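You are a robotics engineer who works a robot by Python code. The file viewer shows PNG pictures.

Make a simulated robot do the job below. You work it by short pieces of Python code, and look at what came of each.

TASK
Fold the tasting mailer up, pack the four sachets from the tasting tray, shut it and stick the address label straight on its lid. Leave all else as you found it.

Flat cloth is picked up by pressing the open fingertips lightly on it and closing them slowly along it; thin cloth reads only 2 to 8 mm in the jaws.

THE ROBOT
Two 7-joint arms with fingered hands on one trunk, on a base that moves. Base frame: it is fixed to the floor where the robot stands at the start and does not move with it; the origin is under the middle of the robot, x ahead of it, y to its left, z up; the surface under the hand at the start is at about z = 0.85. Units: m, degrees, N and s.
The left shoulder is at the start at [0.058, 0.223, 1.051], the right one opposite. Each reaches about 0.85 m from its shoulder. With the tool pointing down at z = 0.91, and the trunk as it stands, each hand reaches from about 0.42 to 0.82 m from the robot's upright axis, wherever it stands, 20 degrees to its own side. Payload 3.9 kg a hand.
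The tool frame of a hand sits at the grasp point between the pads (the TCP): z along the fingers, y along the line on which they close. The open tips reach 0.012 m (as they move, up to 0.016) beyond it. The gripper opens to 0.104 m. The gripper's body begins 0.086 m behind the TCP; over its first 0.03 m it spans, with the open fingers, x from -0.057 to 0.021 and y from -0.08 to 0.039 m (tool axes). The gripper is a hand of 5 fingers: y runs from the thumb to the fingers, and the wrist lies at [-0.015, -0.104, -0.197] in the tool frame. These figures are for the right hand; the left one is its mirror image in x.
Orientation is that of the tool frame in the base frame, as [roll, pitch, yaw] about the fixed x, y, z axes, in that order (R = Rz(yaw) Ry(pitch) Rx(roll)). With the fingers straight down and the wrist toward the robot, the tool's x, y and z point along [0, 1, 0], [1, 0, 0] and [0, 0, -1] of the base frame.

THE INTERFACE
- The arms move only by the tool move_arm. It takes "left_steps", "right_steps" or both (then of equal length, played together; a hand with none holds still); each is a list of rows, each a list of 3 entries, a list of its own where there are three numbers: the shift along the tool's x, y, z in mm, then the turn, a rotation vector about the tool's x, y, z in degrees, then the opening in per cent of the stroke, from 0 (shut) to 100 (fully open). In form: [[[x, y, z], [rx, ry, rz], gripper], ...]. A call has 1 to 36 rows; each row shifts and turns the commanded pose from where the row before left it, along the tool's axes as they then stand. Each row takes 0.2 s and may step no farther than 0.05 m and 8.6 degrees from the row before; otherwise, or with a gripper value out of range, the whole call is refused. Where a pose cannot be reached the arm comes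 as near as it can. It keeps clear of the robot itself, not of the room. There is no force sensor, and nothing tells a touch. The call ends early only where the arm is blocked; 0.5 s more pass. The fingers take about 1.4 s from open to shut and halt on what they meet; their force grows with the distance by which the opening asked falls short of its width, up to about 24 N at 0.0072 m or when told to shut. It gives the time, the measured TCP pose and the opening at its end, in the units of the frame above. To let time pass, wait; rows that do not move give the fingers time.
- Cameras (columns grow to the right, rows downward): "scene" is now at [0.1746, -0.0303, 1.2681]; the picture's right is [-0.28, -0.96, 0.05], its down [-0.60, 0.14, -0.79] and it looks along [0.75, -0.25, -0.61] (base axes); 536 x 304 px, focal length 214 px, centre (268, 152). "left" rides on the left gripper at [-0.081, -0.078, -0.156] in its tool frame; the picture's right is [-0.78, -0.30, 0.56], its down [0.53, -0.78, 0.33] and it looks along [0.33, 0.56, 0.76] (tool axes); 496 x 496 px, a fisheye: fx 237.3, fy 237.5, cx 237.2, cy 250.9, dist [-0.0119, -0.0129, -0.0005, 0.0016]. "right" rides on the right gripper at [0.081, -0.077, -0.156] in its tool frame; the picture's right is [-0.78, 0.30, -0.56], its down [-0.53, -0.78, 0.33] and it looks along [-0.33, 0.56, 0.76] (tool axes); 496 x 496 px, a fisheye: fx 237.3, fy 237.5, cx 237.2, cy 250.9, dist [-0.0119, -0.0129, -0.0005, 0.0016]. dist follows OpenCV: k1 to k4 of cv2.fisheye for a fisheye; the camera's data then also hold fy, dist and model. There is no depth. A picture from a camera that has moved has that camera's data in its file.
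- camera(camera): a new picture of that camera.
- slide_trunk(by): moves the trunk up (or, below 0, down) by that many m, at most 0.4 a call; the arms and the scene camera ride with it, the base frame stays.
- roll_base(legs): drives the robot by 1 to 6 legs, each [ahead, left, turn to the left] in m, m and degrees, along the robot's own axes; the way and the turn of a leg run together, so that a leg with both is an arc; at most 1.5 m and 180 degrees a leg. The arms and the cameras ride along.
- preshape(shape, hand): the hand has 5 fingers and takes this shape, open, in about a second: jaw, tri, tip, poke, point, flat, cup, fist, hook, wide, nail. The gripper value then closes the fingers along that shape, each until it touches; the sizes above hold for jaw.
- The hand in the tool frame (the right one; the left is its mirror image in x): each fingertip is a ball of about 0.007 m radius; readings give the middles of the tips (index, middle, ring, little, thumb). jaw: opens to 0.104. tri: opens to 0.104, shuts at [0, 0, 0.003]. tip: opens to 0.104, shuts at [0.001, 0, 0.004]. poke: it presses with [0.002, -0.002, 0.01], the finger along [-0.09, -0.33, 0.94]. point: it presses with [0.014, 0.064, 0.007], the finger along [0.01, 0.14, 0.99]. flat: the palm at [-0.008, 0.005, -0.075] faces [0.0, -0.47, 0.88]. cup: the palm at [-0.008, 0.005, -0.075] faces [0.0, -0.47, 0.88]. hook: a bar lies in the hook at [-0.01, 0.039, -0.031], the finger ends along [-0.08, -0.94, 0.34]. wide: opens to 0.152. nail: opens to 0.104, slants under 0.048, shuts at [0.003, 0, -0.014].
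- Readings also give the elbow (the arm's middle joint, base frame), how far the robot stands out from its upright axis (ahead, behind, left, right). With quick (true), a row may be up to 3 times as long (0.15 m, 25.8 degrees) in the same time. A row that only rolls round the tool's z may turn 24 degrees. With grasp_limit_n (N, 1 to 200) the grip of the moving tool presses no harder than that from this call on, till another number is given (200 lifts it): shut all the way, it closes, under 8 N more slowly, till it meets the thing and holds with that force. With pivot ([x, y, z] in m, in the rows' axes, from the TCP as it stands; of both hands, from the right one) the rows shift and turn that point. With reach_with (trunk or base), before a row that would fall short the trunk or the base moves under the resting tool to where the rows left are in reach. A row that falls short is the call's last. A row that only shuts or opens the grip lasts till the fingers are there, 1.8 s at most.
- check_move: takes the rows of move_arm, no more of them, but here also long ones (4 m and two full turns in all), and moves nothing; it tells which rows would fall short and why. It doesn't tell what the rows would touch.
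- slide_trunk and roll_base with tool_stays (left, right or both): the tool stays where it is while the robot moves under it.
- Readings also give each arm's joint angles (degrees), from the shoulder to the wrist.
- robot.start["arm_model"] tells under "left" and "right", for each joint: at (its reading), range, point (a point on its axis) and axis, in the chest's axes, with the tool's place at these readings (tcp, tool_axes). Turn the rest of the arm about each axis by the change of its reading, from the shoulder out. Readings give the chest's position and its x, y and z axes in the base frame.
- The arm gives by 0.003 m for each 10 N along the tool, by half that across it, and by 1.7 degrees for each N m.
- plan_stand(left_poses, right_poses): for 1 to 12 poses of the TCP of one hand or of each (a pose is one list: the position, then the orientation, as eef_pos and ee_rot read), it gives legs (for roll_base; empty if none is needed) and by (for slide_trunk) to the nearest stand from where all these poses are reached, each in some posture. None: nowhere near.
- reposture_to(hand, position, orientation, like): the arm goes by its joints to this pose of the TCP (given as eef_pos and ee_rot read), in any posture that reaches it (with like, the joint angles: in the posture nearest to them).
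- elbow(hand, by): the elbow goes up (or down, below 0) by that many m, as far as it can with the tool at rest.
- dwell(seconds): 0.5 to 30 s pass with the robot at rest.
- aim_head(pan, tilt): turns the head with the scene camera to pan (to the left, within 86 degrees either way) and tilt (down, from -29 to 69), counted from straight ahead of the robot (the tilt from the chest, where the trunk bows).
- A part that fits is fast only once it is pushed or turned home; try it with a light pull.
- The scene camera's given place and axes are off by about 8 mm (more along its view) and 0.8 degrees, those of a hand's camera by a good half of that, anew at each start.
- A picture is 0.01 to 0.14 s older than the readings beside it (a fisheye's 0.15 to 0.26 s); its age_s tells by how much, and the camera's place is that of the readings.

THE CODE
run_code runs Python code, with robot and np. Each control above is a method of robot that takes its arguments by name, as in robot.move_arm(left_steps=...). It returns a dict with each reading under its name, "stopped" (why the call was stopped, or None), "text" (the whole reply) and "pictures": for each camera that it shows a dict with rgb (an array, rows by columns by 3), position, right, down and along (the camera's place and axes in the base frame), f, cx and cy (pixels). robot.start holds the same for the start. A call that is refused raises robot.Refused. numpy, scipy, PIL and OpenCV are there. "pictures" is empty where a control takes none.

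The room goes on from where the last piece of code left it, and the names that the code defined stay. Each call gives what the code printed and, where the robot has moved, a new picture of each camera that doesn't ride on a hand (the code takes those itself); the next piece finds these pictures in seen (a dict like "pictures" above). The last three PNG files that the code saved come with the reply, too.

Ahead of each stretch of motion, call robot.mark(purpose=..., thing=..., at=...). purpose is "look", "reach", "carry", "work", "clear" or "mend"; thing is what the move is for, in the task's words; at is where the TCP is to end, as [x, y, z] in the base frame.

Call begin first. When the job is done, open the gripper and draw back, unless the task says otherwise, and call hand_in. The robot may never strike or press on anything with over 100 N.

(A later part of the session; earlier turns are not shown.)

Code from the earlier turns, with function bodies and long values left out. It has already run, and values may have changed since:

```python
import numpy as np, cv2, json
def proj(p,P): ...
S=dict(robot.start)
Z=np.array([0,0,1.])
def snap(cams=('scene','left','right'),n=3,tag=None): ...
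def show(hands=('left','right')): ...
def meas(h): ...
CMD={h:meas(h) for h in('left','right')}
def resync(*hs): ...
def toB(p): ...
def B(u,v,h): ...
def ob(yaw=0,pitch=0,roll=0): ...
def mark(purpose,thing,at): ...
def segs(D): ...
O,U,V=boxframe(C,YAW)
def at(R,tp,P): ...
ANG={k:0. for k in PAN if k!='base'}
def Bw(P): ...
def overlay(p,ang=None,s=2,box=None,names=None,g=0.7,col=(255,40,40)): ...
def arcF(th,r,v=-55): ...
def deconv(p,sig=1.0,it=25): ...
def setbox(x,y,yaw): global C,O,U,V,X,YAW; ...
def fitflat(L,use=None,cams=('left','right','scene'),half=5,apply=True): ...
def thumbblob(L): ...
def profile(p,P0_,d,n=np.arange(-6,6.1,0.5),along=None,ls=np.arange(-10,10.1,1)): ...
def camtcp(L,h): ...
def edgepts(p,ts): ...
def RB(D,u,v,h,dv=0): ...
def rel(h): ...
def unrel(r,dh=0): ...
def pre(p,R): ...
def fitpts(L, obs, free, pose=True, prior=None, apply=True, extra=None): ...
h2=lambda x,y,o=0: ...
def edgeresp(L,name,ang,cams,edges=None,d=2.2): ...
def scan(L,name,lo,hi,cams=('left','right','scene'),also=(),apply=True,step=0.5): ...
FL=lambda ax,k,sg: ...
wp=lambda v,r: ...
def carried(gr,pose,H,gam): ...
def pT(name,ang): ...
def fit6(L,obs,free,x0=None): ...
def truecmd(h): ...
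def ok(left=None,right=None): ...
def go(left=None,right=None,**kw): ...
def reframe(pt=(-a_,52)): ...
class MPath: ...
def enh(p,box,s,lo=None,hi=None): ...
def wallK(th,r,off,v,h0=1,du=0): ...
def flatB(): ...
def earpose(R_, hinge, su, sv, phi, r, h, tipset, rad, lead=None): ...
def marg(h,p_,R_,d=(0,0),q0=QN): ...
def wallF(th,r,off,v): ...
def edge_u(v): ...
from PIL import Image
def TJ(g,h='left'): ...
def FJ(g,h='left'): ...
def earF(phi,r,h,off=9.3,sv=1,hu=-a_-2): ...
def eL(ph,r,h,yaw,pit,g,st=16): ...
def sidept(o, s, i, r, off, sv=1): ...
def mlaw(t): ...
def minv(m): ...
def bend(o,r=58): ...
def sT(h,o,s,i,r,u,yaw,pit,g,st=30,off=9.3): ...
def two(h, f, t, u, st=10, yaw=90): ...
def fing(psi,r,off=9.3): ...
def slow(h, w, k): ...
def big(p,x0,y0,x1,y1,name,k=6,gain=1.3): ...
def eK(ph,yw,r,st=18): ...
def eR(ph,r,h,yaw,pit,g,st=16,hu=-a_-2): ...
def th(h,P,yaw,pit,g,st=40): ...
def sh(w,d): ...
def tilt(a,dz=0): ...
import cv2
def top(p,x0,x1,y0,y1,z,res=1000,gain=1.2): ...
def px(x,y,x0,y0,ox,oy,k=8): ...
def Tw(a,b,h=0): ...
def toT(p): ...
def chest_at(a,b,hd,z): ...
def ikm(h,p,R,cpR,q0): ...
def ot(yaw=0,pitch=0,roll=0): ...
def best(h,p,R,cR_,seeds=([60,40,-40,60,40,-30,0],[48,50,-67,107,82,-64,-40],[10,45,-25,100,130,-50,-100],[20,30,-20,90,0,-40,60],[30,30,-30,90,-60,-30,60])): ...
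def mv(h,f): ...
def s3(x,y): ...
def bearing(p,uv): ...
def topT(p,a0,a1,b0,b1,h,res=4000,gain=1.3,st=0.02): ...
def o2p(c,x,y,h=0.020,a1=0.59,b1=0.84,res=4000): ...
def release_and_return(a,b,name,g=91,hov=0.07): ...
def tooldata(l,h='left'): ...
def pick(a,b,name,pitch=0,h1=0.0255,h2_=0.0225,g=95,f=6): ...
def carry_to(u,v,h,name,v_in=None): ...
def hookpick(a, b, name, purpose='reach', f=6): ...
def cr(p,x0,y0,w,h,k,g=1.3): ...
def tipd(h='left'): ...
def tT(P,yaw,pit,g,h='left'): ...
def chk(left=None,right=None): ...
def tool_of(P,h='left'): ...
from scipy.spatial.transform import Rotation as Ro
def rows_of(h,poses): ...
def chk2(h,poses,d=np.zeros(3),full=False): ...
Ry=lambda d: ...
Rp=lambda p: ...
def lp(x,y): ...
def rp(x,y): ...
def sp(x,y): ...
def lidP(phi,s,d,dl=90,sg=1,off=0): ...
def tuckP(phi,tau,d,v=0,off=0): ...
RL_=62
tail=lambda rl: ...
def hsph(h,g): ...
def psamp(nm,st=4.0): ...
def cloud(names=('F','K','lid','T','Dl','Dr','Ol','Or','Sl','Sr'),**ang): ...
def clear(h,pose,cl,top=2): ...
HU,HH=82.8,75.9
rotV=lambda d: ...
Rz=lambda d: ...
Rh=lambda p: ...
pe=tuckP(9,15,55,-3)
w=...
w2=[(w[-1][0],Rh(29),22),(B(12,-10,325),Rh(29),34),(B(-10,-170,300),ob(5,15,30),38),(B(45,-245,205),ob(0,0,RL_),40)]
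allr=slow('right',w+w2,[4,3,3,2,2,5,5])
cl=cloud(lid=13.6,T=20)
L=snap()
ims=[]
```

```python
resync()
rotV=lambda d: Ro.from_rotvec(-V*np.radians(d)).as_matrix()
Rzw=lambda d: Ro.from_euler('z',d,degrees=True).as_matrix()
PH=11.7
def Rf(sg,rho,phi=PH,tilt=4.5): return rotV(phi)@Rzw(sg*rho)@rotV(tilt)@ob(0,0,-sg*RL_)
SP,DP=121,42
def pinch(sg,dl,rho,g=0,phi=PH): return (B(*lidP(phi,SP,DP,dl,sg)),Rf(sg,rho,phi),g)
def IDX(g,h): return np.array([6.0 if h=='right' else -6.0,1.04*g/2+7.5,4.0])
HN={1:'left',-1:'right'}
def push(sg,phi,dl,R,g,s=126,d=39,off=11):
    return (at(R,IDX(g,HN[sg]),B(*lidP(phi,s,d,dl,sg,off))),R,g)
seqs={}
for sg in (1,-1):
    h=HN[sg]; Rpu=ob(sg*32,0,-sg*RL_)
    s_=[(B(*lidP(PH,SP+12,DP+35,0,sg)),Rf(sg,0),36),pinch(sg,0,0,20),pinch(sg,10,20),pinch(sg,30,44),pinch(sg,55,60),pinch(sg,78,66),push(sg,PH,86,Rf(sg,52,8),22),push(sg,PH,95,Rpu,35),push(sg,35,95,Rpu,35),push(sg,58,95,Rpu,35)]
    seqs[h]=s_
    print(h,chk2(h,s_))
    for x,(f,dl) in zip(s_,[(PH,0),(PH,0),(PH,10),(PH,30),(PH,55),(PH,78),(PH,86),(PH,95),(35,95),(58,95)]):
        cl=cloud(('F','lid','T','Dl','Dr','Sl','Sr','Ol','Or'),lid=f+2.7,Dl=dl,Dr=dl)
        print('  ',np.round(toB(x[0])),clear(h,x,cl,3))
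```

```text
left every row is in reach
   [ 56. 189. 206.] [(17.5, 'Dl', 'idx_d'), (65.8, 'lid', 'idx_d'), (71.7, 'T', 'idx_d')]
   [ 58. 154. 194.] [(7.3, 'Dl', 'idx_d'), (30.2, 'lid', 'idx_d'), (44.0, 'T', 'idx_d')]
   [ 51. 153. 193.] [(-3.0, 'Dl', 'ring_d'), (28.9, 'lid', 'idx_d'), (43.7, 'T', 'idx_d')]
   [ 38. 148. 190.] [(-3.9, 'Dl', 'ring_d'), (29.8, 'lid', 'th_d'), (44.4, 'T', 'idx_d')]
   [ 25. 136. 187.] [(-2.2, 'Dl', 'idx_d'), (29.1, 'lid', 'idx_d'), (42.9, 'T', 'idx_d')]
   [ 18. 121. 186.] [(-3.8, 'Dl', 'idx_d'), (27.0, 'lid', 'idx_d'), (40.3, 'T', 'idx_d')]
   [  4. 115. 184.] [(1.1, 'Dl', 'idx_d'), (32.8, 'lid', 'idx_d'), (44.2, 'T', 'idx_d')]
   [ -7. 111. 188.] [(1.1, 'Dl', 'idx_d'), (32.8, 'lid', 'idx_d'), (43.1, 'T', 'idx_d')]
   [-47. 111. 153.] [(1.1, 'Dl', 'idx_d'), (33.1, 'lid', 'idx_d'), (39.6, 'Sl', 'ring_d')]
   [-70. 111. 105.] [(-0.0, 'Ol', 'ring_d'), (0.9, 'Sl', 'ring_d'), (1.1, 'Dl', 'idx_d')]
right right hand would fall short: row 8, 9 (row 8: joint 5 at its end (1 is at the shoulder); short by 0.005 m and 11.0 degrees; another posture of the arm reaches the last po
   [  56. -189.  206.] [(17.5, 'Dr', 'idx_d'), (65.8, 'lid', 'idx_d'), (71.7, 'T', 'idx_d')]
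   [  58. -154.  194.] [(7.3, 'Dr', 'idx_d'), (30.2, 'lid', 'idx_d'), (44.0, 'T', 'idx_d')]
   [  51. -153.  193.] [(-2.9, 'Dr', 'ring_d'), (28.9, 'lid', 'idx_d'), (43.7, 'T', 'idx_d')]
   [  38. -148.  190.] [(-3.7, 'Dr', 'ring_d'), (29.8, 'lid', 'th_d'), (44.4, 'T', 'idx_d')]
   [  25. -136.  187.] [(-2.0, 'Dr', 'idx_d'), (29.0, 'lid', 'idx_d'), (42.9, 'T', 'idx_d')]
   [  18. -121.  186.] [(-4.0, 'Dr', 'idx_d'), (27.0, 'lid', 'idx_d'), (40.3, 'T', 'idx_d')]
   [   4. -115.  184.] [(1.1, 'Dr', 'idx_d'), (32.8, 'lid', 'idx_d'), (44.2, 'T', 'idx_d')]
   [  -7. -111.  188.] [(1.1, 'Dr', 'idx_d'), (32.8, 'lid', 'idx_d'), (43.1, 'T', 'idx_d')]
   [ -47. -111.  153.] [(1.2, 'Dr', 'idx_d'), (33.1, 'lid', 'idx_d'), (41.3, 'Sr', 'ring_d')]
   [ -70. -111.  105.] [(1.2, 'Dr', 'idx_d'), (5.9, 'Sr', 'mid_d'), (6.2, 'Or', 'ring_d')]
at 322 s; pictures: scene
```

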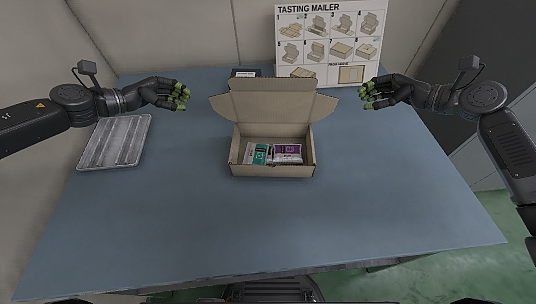

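```python
def build(sg,rl,rmax,rpu,rlpu):
    global RL_
    RL_=rl; Rpu=ob(sg*rpu,0,-sg*rlpu)
    return [(B(*lidP(PH,SP+12,DP+35,0,sg)),Rf(sg,0),36),pinch(sg,0,0,20),pinch(sg,10,20),pinch(sg,30,44),pinch(sg,55,min(60,rmax)),pinch(sg,rmax+12,rmax),push(sg,PH,86,Rf(sg,(rmax+rpu)/2,8),22),push(sg,PH,95,Rpu,35),push(sg,35,95,Rpu,35),push(sg,58,95,Rpu,35)]
for rl,rmax,rpu,rlpu in [(62,66,25,56),(62,58,25,56),(55,60,25,55),(55,66,25,55),(50,60,25,50),(70,60,25,56),(62,52,25,56)]:
    out=[]
    for sg in (1,-1):
        h=HN[sg]; s_=build(sg,rl,rmax,rpu,rlpu)
        rows=slow(h,s_,[3,1,3,3,3,2,3,3,2,2])
        out.append(chk2(h,rows)[:110])
    print(rl,rmax,rpu,rlpu,out)
RL_=62
```

```text
62 66 25 56 ['every row is in reach', 'every row is in reach']
62 58 25 56 ['every row is in reach', 'every row is in reach']
55 60 25 55 ['every row is in reach', 'every row is in reach']
55 66 25 55 ['every row is in reach', 'every row is in reach']
50 60 25 50 ['every row is in reach', 'every row is in reach']
70 60 25 56 ['every row is in reach', 'every row is in reach']
62 52 25 56 ['every row is in reach', 'every row is in reach']
at 322 s; pictures: scene
```

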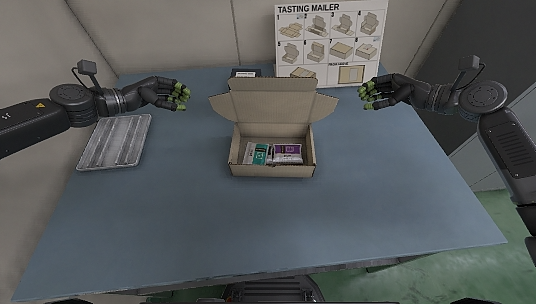

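```python
SQ={HN[sg]:build(sg,62,64,25,56) for sg in (1,-1)}
RW={}
for sg in (1,-1):
    h=HN[sg]; s_=SQ[h]
    RW[h]=slow(h,[s_[0],(s_[1][0],s_[1][1],22),(s_[1][0],s_[1][1],0)],[3,3,1])
mark('reach','mailer dust flaps',SQ['left'][1][0])
r=go(left=RW['left'],right=RW['right'],grasp_limit_n=200)
print(tipd('left'),tipd('right'))
L=snap()
icp(L,free=('lid','Dl','Dr'),Rs=(12,8,5,3,3))
print(np.round([ANG[k] for k in ('F','K','lid','T','Dl','Dr')],1),np.round(B(0,0,0),4),np.degrees(np.arctan2(U[1],U[0])))
icp(L,free=('lid','Dl','Dr'),six=True)
ov(L); flatB()
print(np.round(toB(S['left_eef_pos']),1),np.round(toB(S['right_eef_pos']),1))
```

```text
left: t=325.3 box [ 58.7 155.6 193.4] err(uvz) [ 0.4  1.6 -1. ] rot [0.2 0.1 0. ] w 0.0002 q [60, 59, -78, 96, -12, 10, 143]
right: t=325.3 box [  58.7 -152.9  194.6] err(uvz) [0.4 1.1 0.2] rot [ 0.1  0.2 -0. ] w 0.0 q [21, 41, -18, 100, 88, -35, 19]
11.9 12.4
moved [-5.  -1.3 -0. ] {'lid': (11.4, 0), 'Dl': (4.7, 79), 'Dr': (3.6, 65)} inliers 614 / 772
[87.  87.3 11.4 14.5  4.7  3.6] [ 0.6774 -0.1324  0.8495] -16.561962946168244
moved [-1.4  1.5  0.9  0.5  1.1  0. ] {'lid': (12.2, 0), 'Dl': (4.6, 83), 'Dr': (2.8, 59)} inliers 607 / 753
[ 63.6 157.  193.4] [  63.7 -151.6  194.6]
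at 325 s; pictures: scene, a.png
```

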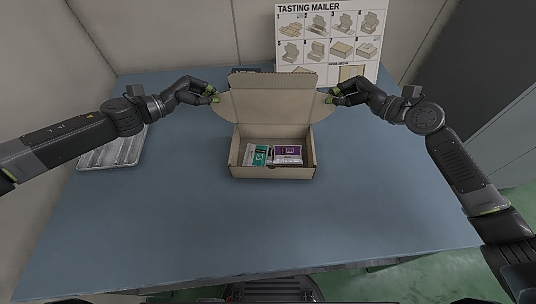

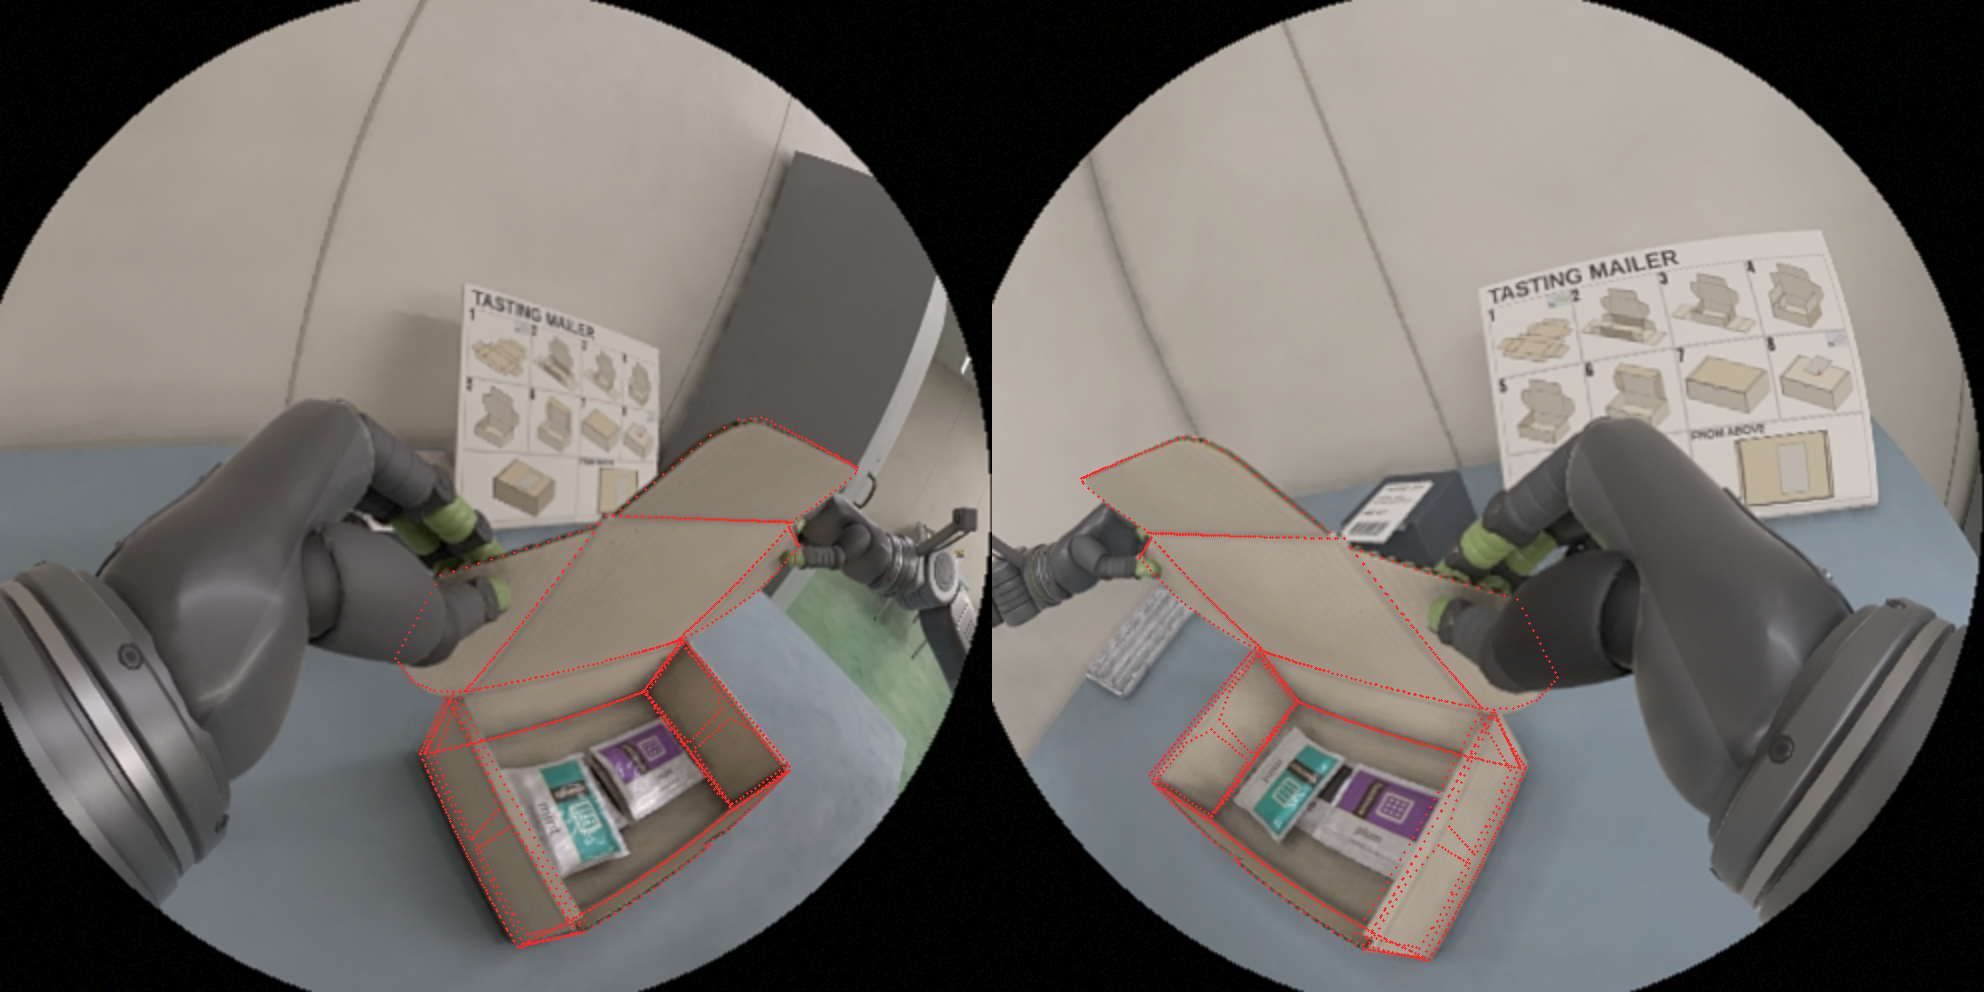

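```python
c=B(0,1.5,0); setbox(c[0],c[1],-16.56)
PH=9.0
def foldpose(sg,dl,rho,base):
    p,R=base
    f=np.radians(PH); ax=-np.sin(f)*U+np.cos(f)*Z
    o=B(HU,sg*112,HH)
    return (o+Ro.from_rotvec(sg*ax*np.radians(dl)).as_matrix()@(p-o),Ro.from_rotvec(sg*ax*np.radians(rho)).as_matrix()@R,0)
BASE={h:meas(h) for h in ('left','right')}
resync()
RW={}
for sg in (1,-1):
    h=HN[sg]
    w=[foldpose(sg,d_,r_,BASE[h]) for d_,r_ in [(10,19),(30,43),(53,59),(75,64)]]
    RW[h]=slow(h,w,[3,3,3,3])
    print(h,[np.round(toB(x[0]),1).tolist() for x in w])
print(chk(RW['left'],RW['right']))
mark('work','mailer dust flaps',RW['left'][-1][0])
r=go(left=RW['left'],right=RW['right'])
L=snap()
ANG.update(Dl=76,Dr=76)
icp(L,free=('lid','Dl','Dr'),Rs=(16,10,6,3,3))
print(np.round([ANG[k] for k in ('F','K','lid','T','Dl','Dr')],1),np.round(B(0,0,0),4),np.degrees(np.arctan2(U[1],U[0])))
icp(L,free=('lid','Dl','Dr'),six=True)
ov(L); flatB()
print(np.round(toB(S['left_eef_pos']),1),np.round(toB(S['right_eef_pos']),1),tipd('left'),tipd('right'),S['left_elbow'],S['right_elbow'])
```

```text
left [[56.2, 154.7, 192.2], [42.2, 149.4, 190.0], [29.6, 137.7, 188.0], [22.6, 122.7, 186.9]]
right [[56.7, -152.4, 193.5], [43.4, -147.4, 191.4], [31.4, -136.5, 189.5], [24.7, -122.3, 188.4]]
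OK
left: t=329.9 box [ 19.4 125.  189.1] err(uvz) [-3.2  2.3  2.2] rot [-0.1 -0.2  0.1] w 0.0002 q [28, 30, -60, 122, -39, -87, 142]
right: t=329.9 box [  22.9 -124.6  188.2] err(uvz) [-1.8 -2.2 -0.2] rot [-0.1  0.1 -0.4] w 0.0 q [41, 35, -75, 123, 146, 98, -27]
moved [-1.9  1.1 -1.2] {'lid': (13.5, 0), 'Dl': (74.0, 48), 'Dr': (70.9, 22)} inliers 284 / 323
[87.  87.3 13.5 14.5 74.  70.9] [ 0.6763 -0.1294  0.8495] -17.75113550533796
moved [ 0.5 -0.1 -1.2 -0.3 -0.  -0. ] {'lid': (11.6, 0), 'Dl': (74.5, 51), 'Dr': (69.6, 23)} inliers 335 / 383
[ 18.7 124.3 189.1] [  27.3 -125.1  188.2] 12.9 13.2 [0.4729, 0.3131, 1.0008] [0.3198, -0.4391, 1.0475]
at 330 s; pictures: scene, a.png
```

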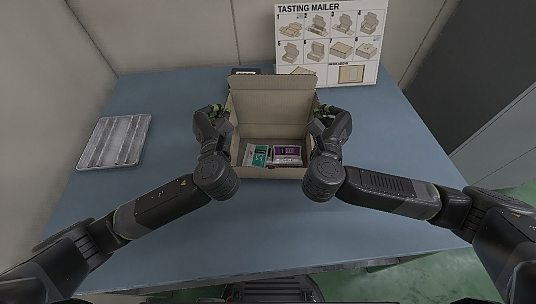

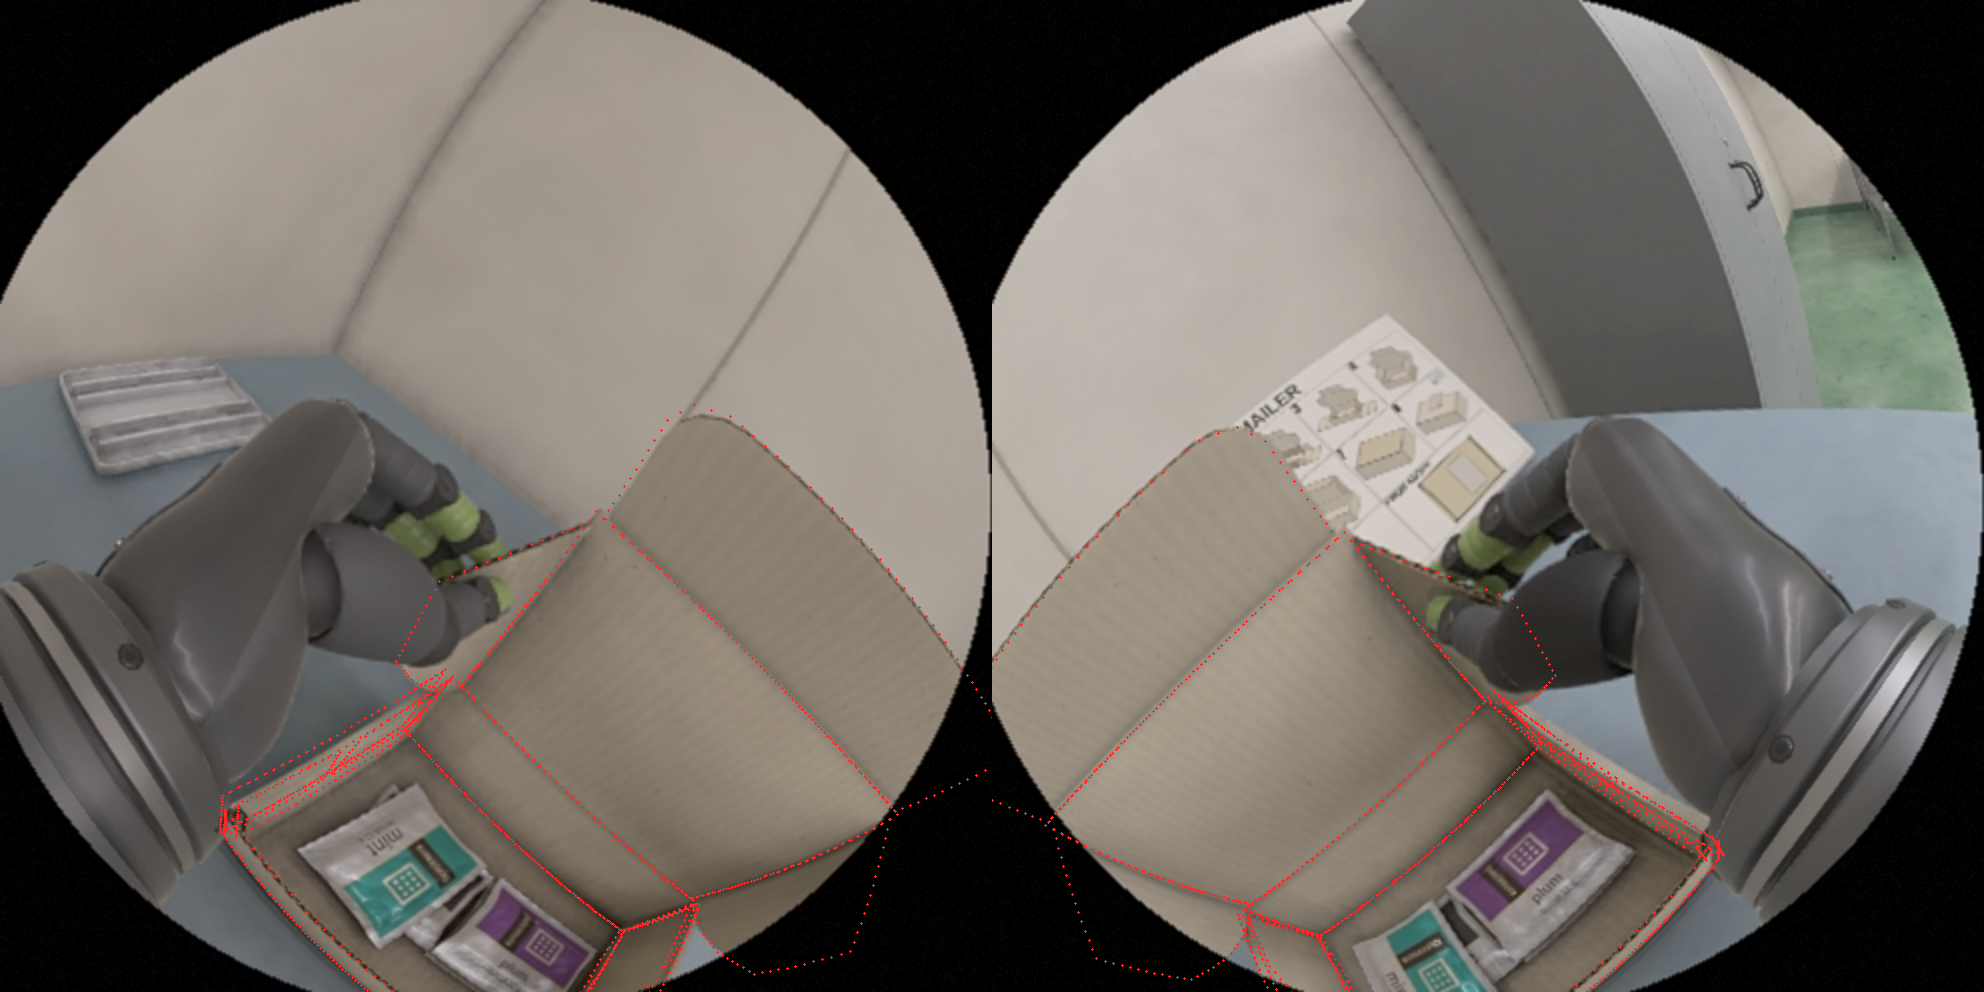

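```python
ANG.update(Ol=90,Or=90,lid=12,Dl=74,Dr=72)
icp(L,free=('lid','Dl','Dr')); flatB()
print(np.round([ANG[k] for k in ('F','K','lid','T','Dl','Dr')],1),np.round(B(0,0,0),4),np.degrees(np.arctan2(U[1],U[0])))
resync()
def tipB(h,i):
    p,R=meas(h); return toB(p+R@np.array(S[h+'_fingertips'][i]))
def flapco(P,sg,phi,dl):
    o=lidP(phi,0,0,dl,sg); e1=lidP(phi,1,0,dl,sg)-o; e2=lidP(phi,0,1,dl,sg)-o; e3=lidP(phi,0,0,dl,sg,1)-o
    return np.array([(P-o)@e for e in (e1,e2,e3)])
PH=ANG['K']+ANG['lid']-90
for sg in (1,-1):
    h=HN[sg]
    for i in (0,1,2,4): print(h,i,np.round(tipB(h,i),1),np.round(flapco(tipB(h,i),sg,PH,ANG['Dl' if sg>0 else 'Dr']),1))
```

```text
moved [ 0.  -0.1  0.1] {'lid': (13.5, 0), 'Dl': (73.9, 48), 'Dr': (71.1, 22)} inliers 273 / 324
[87.  87.3 13.5 14.5 73.9 71.1] [ 0.6763 -0.1295  0.8495] -17.60952545181872
left 0 [ 26.5 127.2 195.6] [128.1  35.8   5.5]
left 1 [ 21.7 129.9 178.2] [112.   44.3   5.8]
left 2 [ 12.6 133.6 165.1] [100.8  56.2   6.2]
left 4 [ 18.5 118.1 187.3] [121.4  42.4  -5.9]
right 0 [  36.  -126.   194.9] [125.7  27.    5.6]
right 1 [  28.  -130.9  179.6] [112.1  38.7   6.7]
right 2 [  20.6 -133.2  162.8] [97.  49.3  5.5]
right 4 [  27.1 -117.2  186.3] [118.9  33.9  -6.1]
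at 330 s; pictures: none, as the robot has not moved
```

```python
from scipy.spatial.transform import Slerp
RW={}; IC={}
for sg in (1,-1):
    h=HN[sg]; p0,R0=meas(h); dl0=ANG['Dl' if sg>0 else 'Dr']
    s0,d0,o0=flapco(tipB(h,0),sg,PH,dl0); t0=np.array(S[h+'_fingertips'][0])*1000
    R1=ob(sg*48,0,-sg*56); sl=Slerp([0,1],Ro.from_matrix([R0,R1])); rows=[]
    for k,(t,g) in enumerate([(0.15,6),(0.35,13),(0.55,20),(0.75,20),(0.9,20),(1,20)]):
        R=sl(t).as_matrix()
        tp=IDX(g,h) if g>=13 else 0.5*(t0+IDX(g,h))
        P=lidP(PH,s0,d0-5*t,dl0+(95-dl0)*t,sg,o0+(5.0-o0)*t)
        rows.append((at(R,tp,B(*P)),R,g))
    RW[h]=rows; IC[h]=(s0,d0-5)
    print(h,[np.round(toB(x[0])).tolist() for x in rows])
    ext=[(at(R1,IDX(20,h),B(*lidP(f,s0,d0-5,95,sg,5))),R1,20) for f in (20,30,40,50,58)]
    print(chk2(h,rows+ext))
    for x,f in zip(ext[-2:],(50,58)):
        print(clear(h,x,cloud(('F','lid','T','Sl','Sr','Ol','Or'),lid=f+2.7,Dl=95,Dr=95),3))
```

```text
left [[18.0, 121.0, 190.0], [14.0, 114.0, 190.0], [12.0, 109.0, 191.0], [11.0, 107.0, 192.0], [11.0, 106.0, 193.0], [11.0, 105.0, 193.0]]
every row is in reach
[(19.5, 'Sl', 'ring_d'), (20.2, 'Ol', 'ring_d'), (23.0, 'lid', 'idx_d')]
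[(3.3, 'Sl', 'ring_d'), (3.8, 'Ol', 'ring_d'), (16.1, 'T', 'th_p')]
right [[26.0, -121.0, 189.0], [23.0, -113.0, 189.0], [21.0, -109.0, 190.0], [21.0, -108.0, 191.0], [20.0, -107.0, 192.0], [20.0, -106.0, 192.0]]
every row is in reach
[(15.2, 'lid', 'idx_d'), (20.3, 'T', 'th_p'), (24.7, 'Sr', 'ring_d')]
[(7.6, 'T', 'th_p'), (9.2, 'Sr', 'ring_d'), (9.8, 'Or', 'ring_d')]
at 330 s; pictures: scene
```

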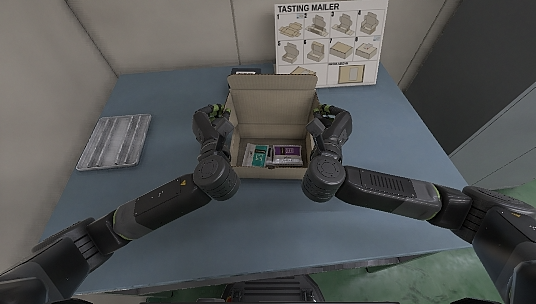

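```python
mark('work','mailer dust flaps',RW['left'][-1][0])
r=go(left=RW['left'],right=RW['right'])
L=snap()
ANG.update(Dl=92,Dr=92)
icp(L,free=('lid','Dl','Dr'),Rs=(16,10,6,3,3))
print(np.round([ANG[k] for k in ('F','K','lid','T','Dl','Dr')],1),np.round(B(0,0,0),4),np.degrees(np.arctan2(U[1],U[0])))
ov(L); flatB()
PH=ANG['K']+ANG['lid']-90
for sg in (1,-1):
    h=HN[sg]; print(np.round(np.array(S[h+'_fingertips'])*1000,1).tolist())
    for i in (0,1,2,4): print(h,i,np.round(tipB(h,i),1),np.round(flapco(tipB(h,i),sg,PH,ANG['Dl' if sg>0 else 'Dr']),1))
Image.fromarray(cv2.resize(L['scene']['rgb'][50:210,180:360],None,fx=5,fy=5,interpolation=cv2.INTER_CUBIC)).save('s.png')
```

```text
left: t=331.6 box [ 12.9 105.3 193.2] err(uvz) [ 1.5 -0.2  0. ] rot [-0.3  0.1 -0. ] w 0.0228 q [35, 38, -53, 129, -2, -81, 129]
right: t=331.6 box [  19.  -103.9  193.8] err(uvz) [-1.4  2.4  1.3] rot [-0.3 -0.   0.2] w 0.0253 q [12, 9, -24, 130, 164, 80, -86]
moved [-0.2  3.8  0.2] {'lid': (11.7, 0), 'Dl': (104.2, 64), 'Dr': (89.9, 36)} inliers 445 / 550
[ 87.   87.3  11.7  14.5 104.2  89.9] [ 0.6772 -0.1259  0.8495] -17.373686825790617
[[-5.4, 21.2, 3.9], [11.0, 18.3, 3.6], [27.4, 17.4, 0.4], [41.6, 20.0, -11.9], [-0.4, -19.1, 2.7]]
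left 0 [ 32.4 113.  195.4] [125.9  29.9   8.5]
left 1 [ 23.4 117.1 182. ] [114.1  39.5  15.2]
left 2 [ 14.  124.3 170.1] [103.9  48.5  24.9]
left 4 [  2.5  85.7 192.1] [127.4  65.7 -10.6]
[[4.7, 19.9, 3.0], [-10.5, 17.8, 3.9], [-27.4, 18.3, 0.0], [-42.6, 20.3, -11.7], [0.2, -18.8, 3.6]]
right 0 [  35.9 -119.1  196.1] [126.1  27.5   7. ]
right 1 [  28.7 -122.8  183. ] [114.3  36.6  10.7]
right 2 [  19.6 -131.7  171.2] [104.   47.5  19.6]
right 4 [  8.5 -91.7 191.9] [126.2  55.1 -20.4]
at 332 s; pictures: scene, a.png, s.png
```

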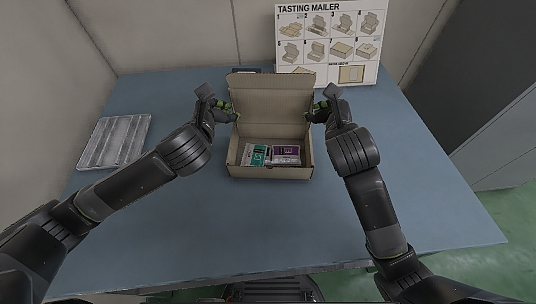

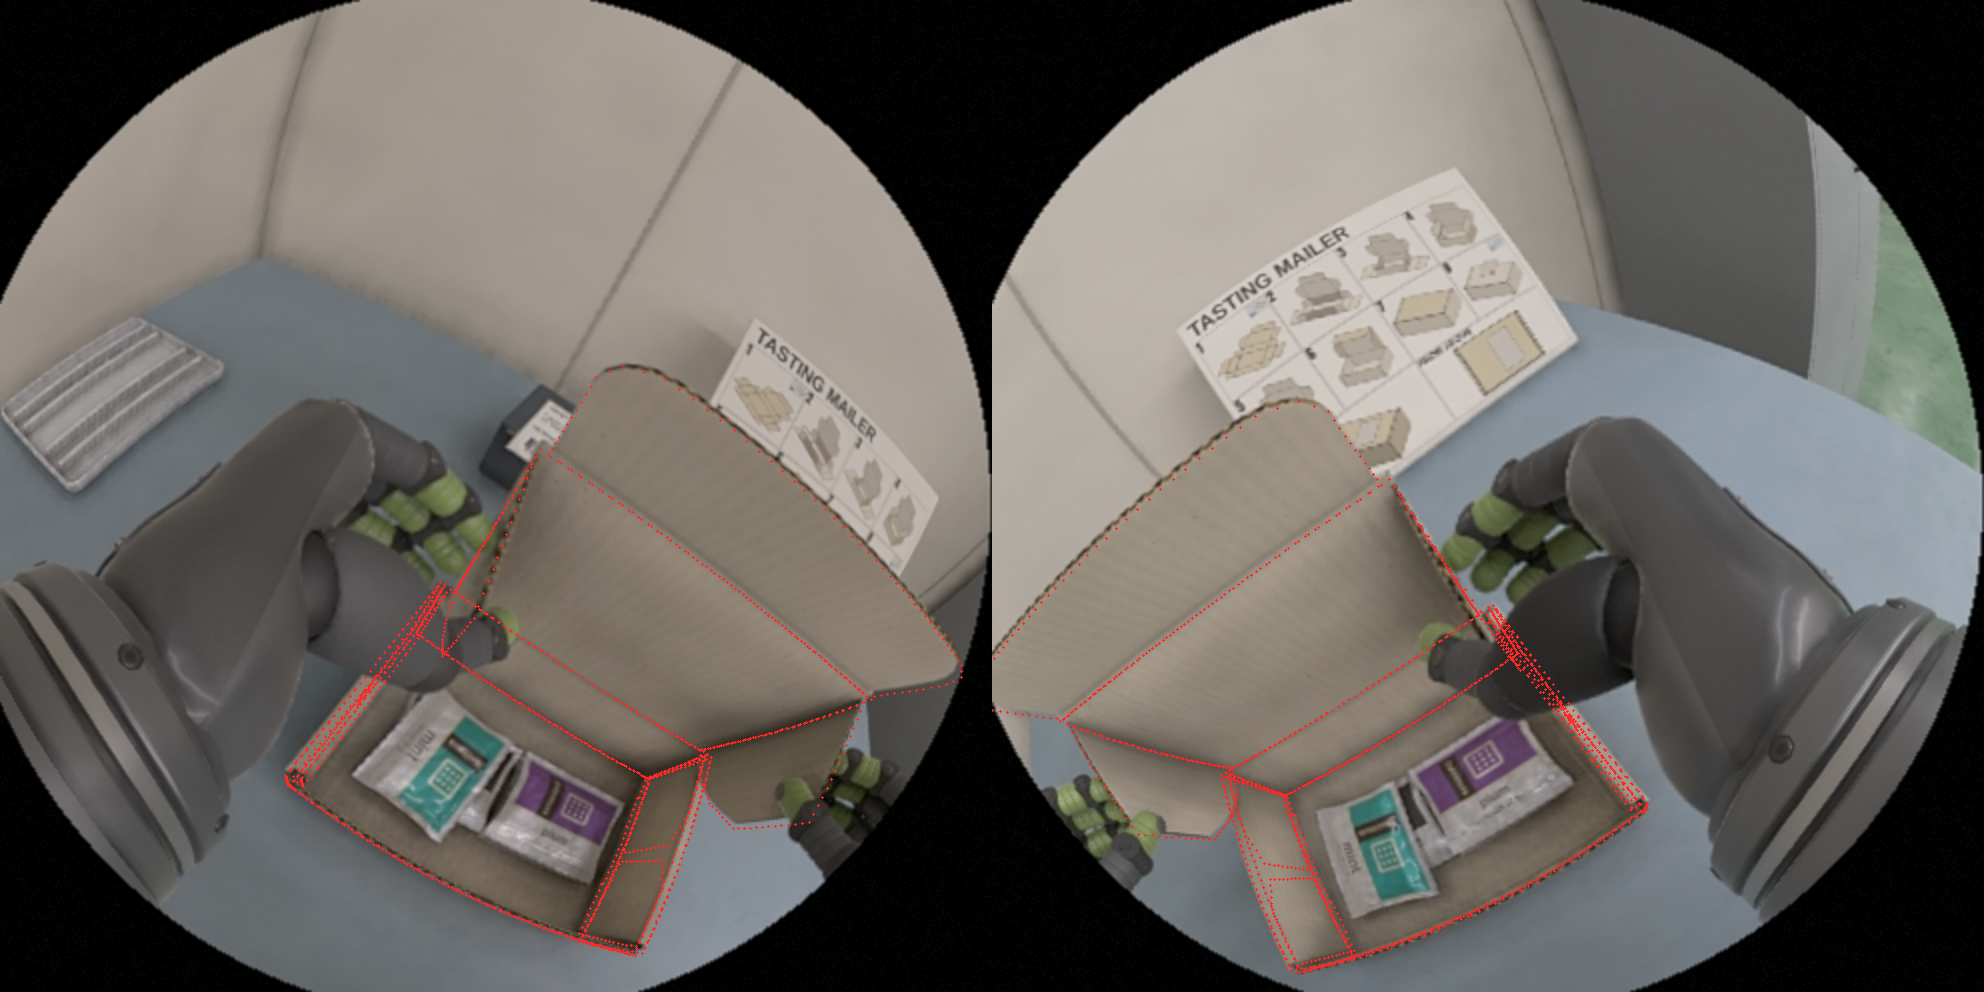

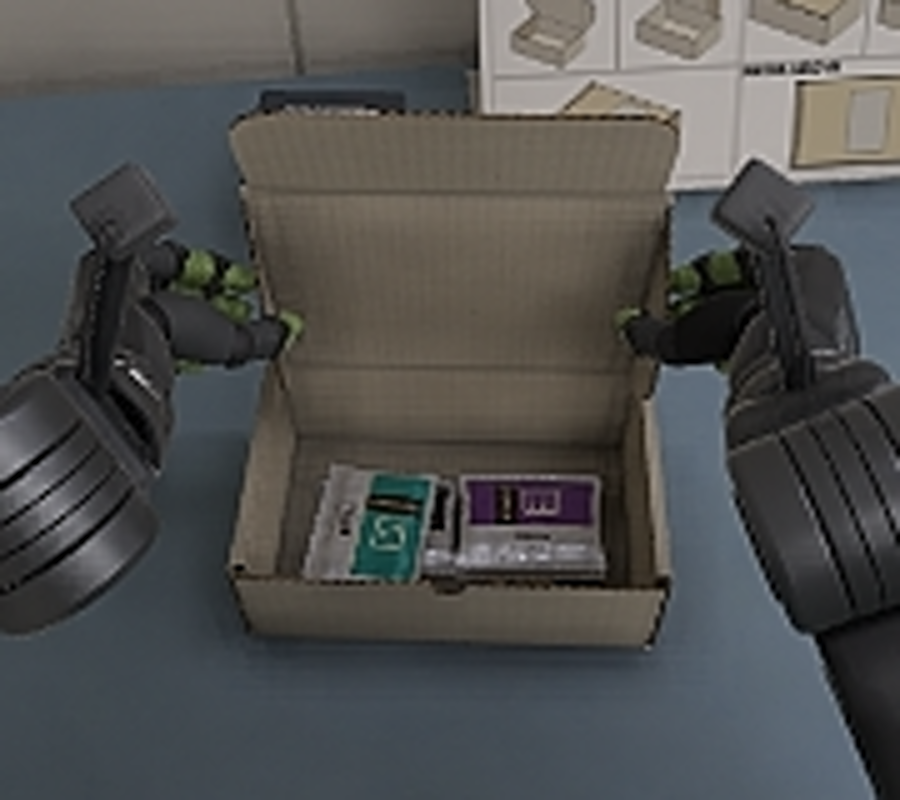

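```python
PH=9.0
RW={}
for sg in (1,-1):
    h=HN[sg]; p0,R0=CMD[h][:2]; q=tipB(h,0); rel=np.array([q[0]-HU,q[2]-HH]); rows=[]
    for i,f in enumerate([12,17,23,29,35,40,45,50,54,58]):
        e=np.radians(f-PH); c_,s_=np.cos(e),np.sin(e)
        n_=np.array([c_*rel[0]-s_*rel[1],s_*rel[0]+c_*rel[1]])-rel
        rows.append((p0+(n_[0]*U+n_[1]*Z-sg*0.5*min(1,(i+1)/2)*V)/1000,R0,20))
    RW[h]=rows
    print(h,np.round(toB(rows[-1][0])),chk2(h,rows))
    print(clear(h,rows[-1],cloud(('F','lid','T','Sl','Sr','Ol','Or'),lid=60.7),3))
print(chk(RW['left'],RW['right']))
```

```text
left [-61. 101. 114.] every row is in reach
[(1.3, 'Sl', 'ring_d'), (2.2, 'Ol', 'ring_d'), (13.0, 'F', 'lit_d')]
right [ -54. -110.  116.] every row is in reach
[(6.5, 'Sr', 'ring_d'), (6.7, 'Or', 'ring_d'), (13.4, 'T', 'th_p')]
OK
at 332 s; pictures: scene
```

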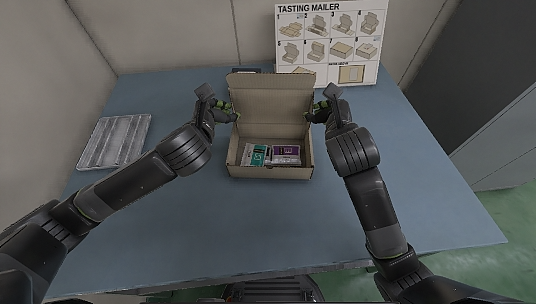

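```python
mark('work','mailer lid',RW['left'][-1][0])
r=go(left=RW['left'],right=RW['right'])
L=snap()
ANG.update(lid=59,Dl=100,Dr=90)
icp(L,free=('lid','T'),Rs=(20,14,8,5,3,3))
print(np.round([ANG[k] for k in ('F','K','lid','T','Dl','Dr')],1),np.round(B(0,0,0),4),np.degrees(np.arctan2(U[1],U[0])))
icp(L,free=('lid','T'),six=True)
ov(L); flatB()
PH=ANG['K']+ANG['lid']-90
for sg in (1,-1):
    h=HN[sg]; print(np.round(np.array(S[h+'_fingertips'])*1000,1).tolist())
    for i in (0,1,2,4): print(h,i,np.round(tipB(h,i),1),np.round(flapco(tipB(h,i),sg,PH,ANG['Dl' if sg>0 else 'Dr']),1))
Image.fromarray(cv2.resize(L['scene']['rgb'][70:230,180:360],None,fx=5,fy=5,interpolation=cv2.INTER_CUBIC)).save('s.png')
```

```text
left: t=335.3 box [-57.7 100.5 113.8] err(uvz) [ 3.2 -0.7 -0.2] rot [ 0.3  0.1 -0.1] w 0.0224 q [20, 41, -60, 133, -20, -77, 137]
right: t=335.3 box [ -52.7 -108.5  116.1] err(uvz) [1.7 1.1 0.4] rot [-0.  -0.3  0.2] w 0.0221 q [-7, 16, -31, 133, 152, 67, -74]
moved [ 1.6 -1.7  0.2] {'lid': (61.6, 0), 'T': (7.1, 33)} inliers 188 / 216
[ 87.   87.3  61.6   7.1 100.   90. ] [ 0.6783 -0.128   0.8495] -17.20917595519729
moved [ 0.4  3.8 -3.4  1.3  0.8  0.1] {'lid': (59.1, 0), 'T': (17.4, 33)} inliers 226 / 245
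[[-5.6, 17.4, 3.7], [11.0, 18.3, 3.6], [27.4, 17.4, 0.4], [41.6, 20.0, -11.9], [0.5, -19.1, 2.5]]
left 0 [-42.7 110.9 116.4] [126.9  35.4   5.2]
left 1 [-49.  118.  102.7] [124.6  48.8  14.7]
left 2 [-58.4 125.4  91. ] [125.9  62.3  24.6]
left 4 [-70.6  87.  111.9] [147.7  58.4 -15. ]
[[6.6, 17.1, 4.0], [-11.1, 18.0, 4.0], [-27.4, 18.3, 0.0], [-42.6, 20.3, -11.7], [0.2, -18.8, 3.6]]
right 0 [ -38.1 -114.7  119.4] [124.8  30.7   2.7]
right 1 [ -44.8 -122.   104.7] [122.2  46.6  10. ]
right 2 [ -53.8 -130.5   93.4] [123.5  61.1  18.5]
right 4 [-64.9 -90.6 114.2] [144.2  49.9 -21.4]
at 335 s; pictures: scene, a.png, s.png
```

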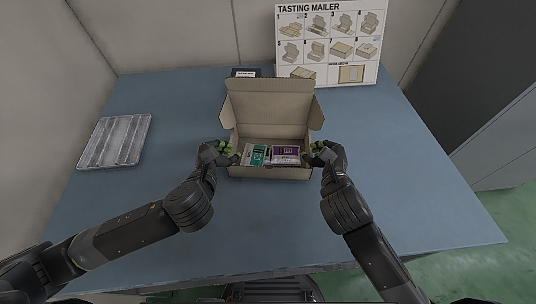

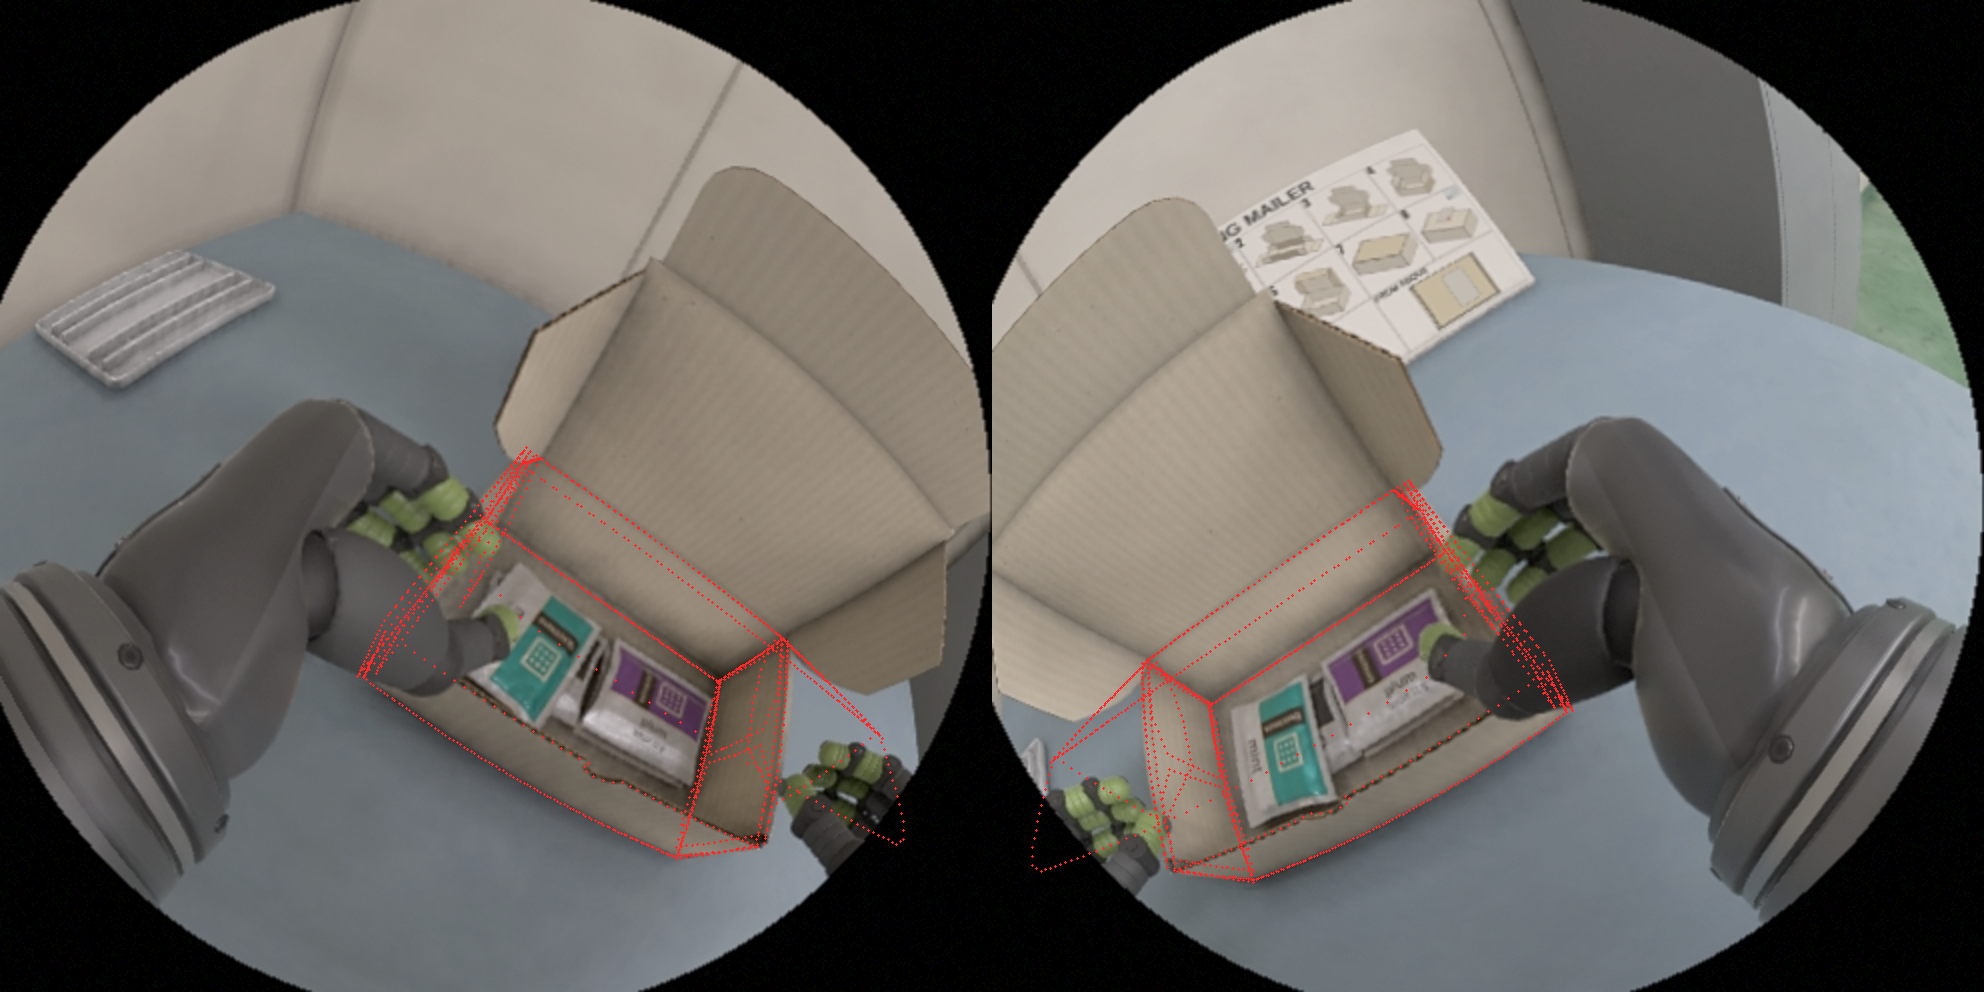

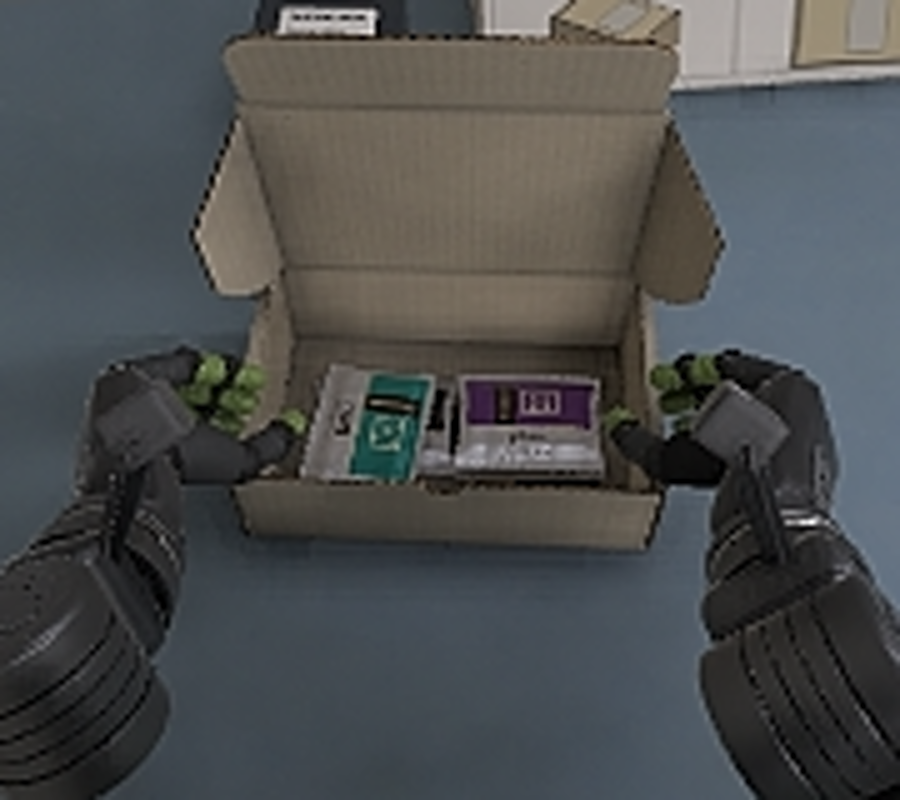

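```python
ANG.update(lid=18,T=14.5,Dl=62,Dr=56)
icp(L,free=('lid','T','Dl','Dr'),Rs=(24,18,12,8,5,3,3))
icp(L,free=('lid','T','Dl','Dr'))
print(np.round([ANG[k] for k in ('F','K','lid','T','Dl','Dr')],1),np.round(B(0,0,0),4),np.degrees(np.arctan2(U[1],U[0])))
ov(L); flatB()
ims=[]
for cam,sg in (('left',1),('right',-1),('left',-1),('right',1)):
    c=proj(L[cam],B(68,sg*117,82)); c=np.ravel(c)
    ims.append(cr(L[cam],int(c[0])-30,int(c[1])-30,60,60,9))
Image.fromarray(np.vstack([np.hstack(ims[:2]),np.hstack(ims[2:])])).save('c.png')
```

```text
moved [-0.1  3.3 -0.5] {'lid': (15.0, 0), 'T': (15.3, 78), 'Dl': (71.6, 115), 'Dr': (64.9, 101)} inliers 513 / 562
moved [ 0.5  0.6 -0.1] {'lid': (14.6, 0), 'T': (15.1, 79), 'Dl': (71.9, 120), 'Dr': (63.9, 105)} inliers 543 / 583
[87.  87.3 14.6 15.1 71.9 63.9] [ 0.6799 -0.1244  0.8495] -17.770123677264188
at 335 s; pictures: a.png, c.png
```

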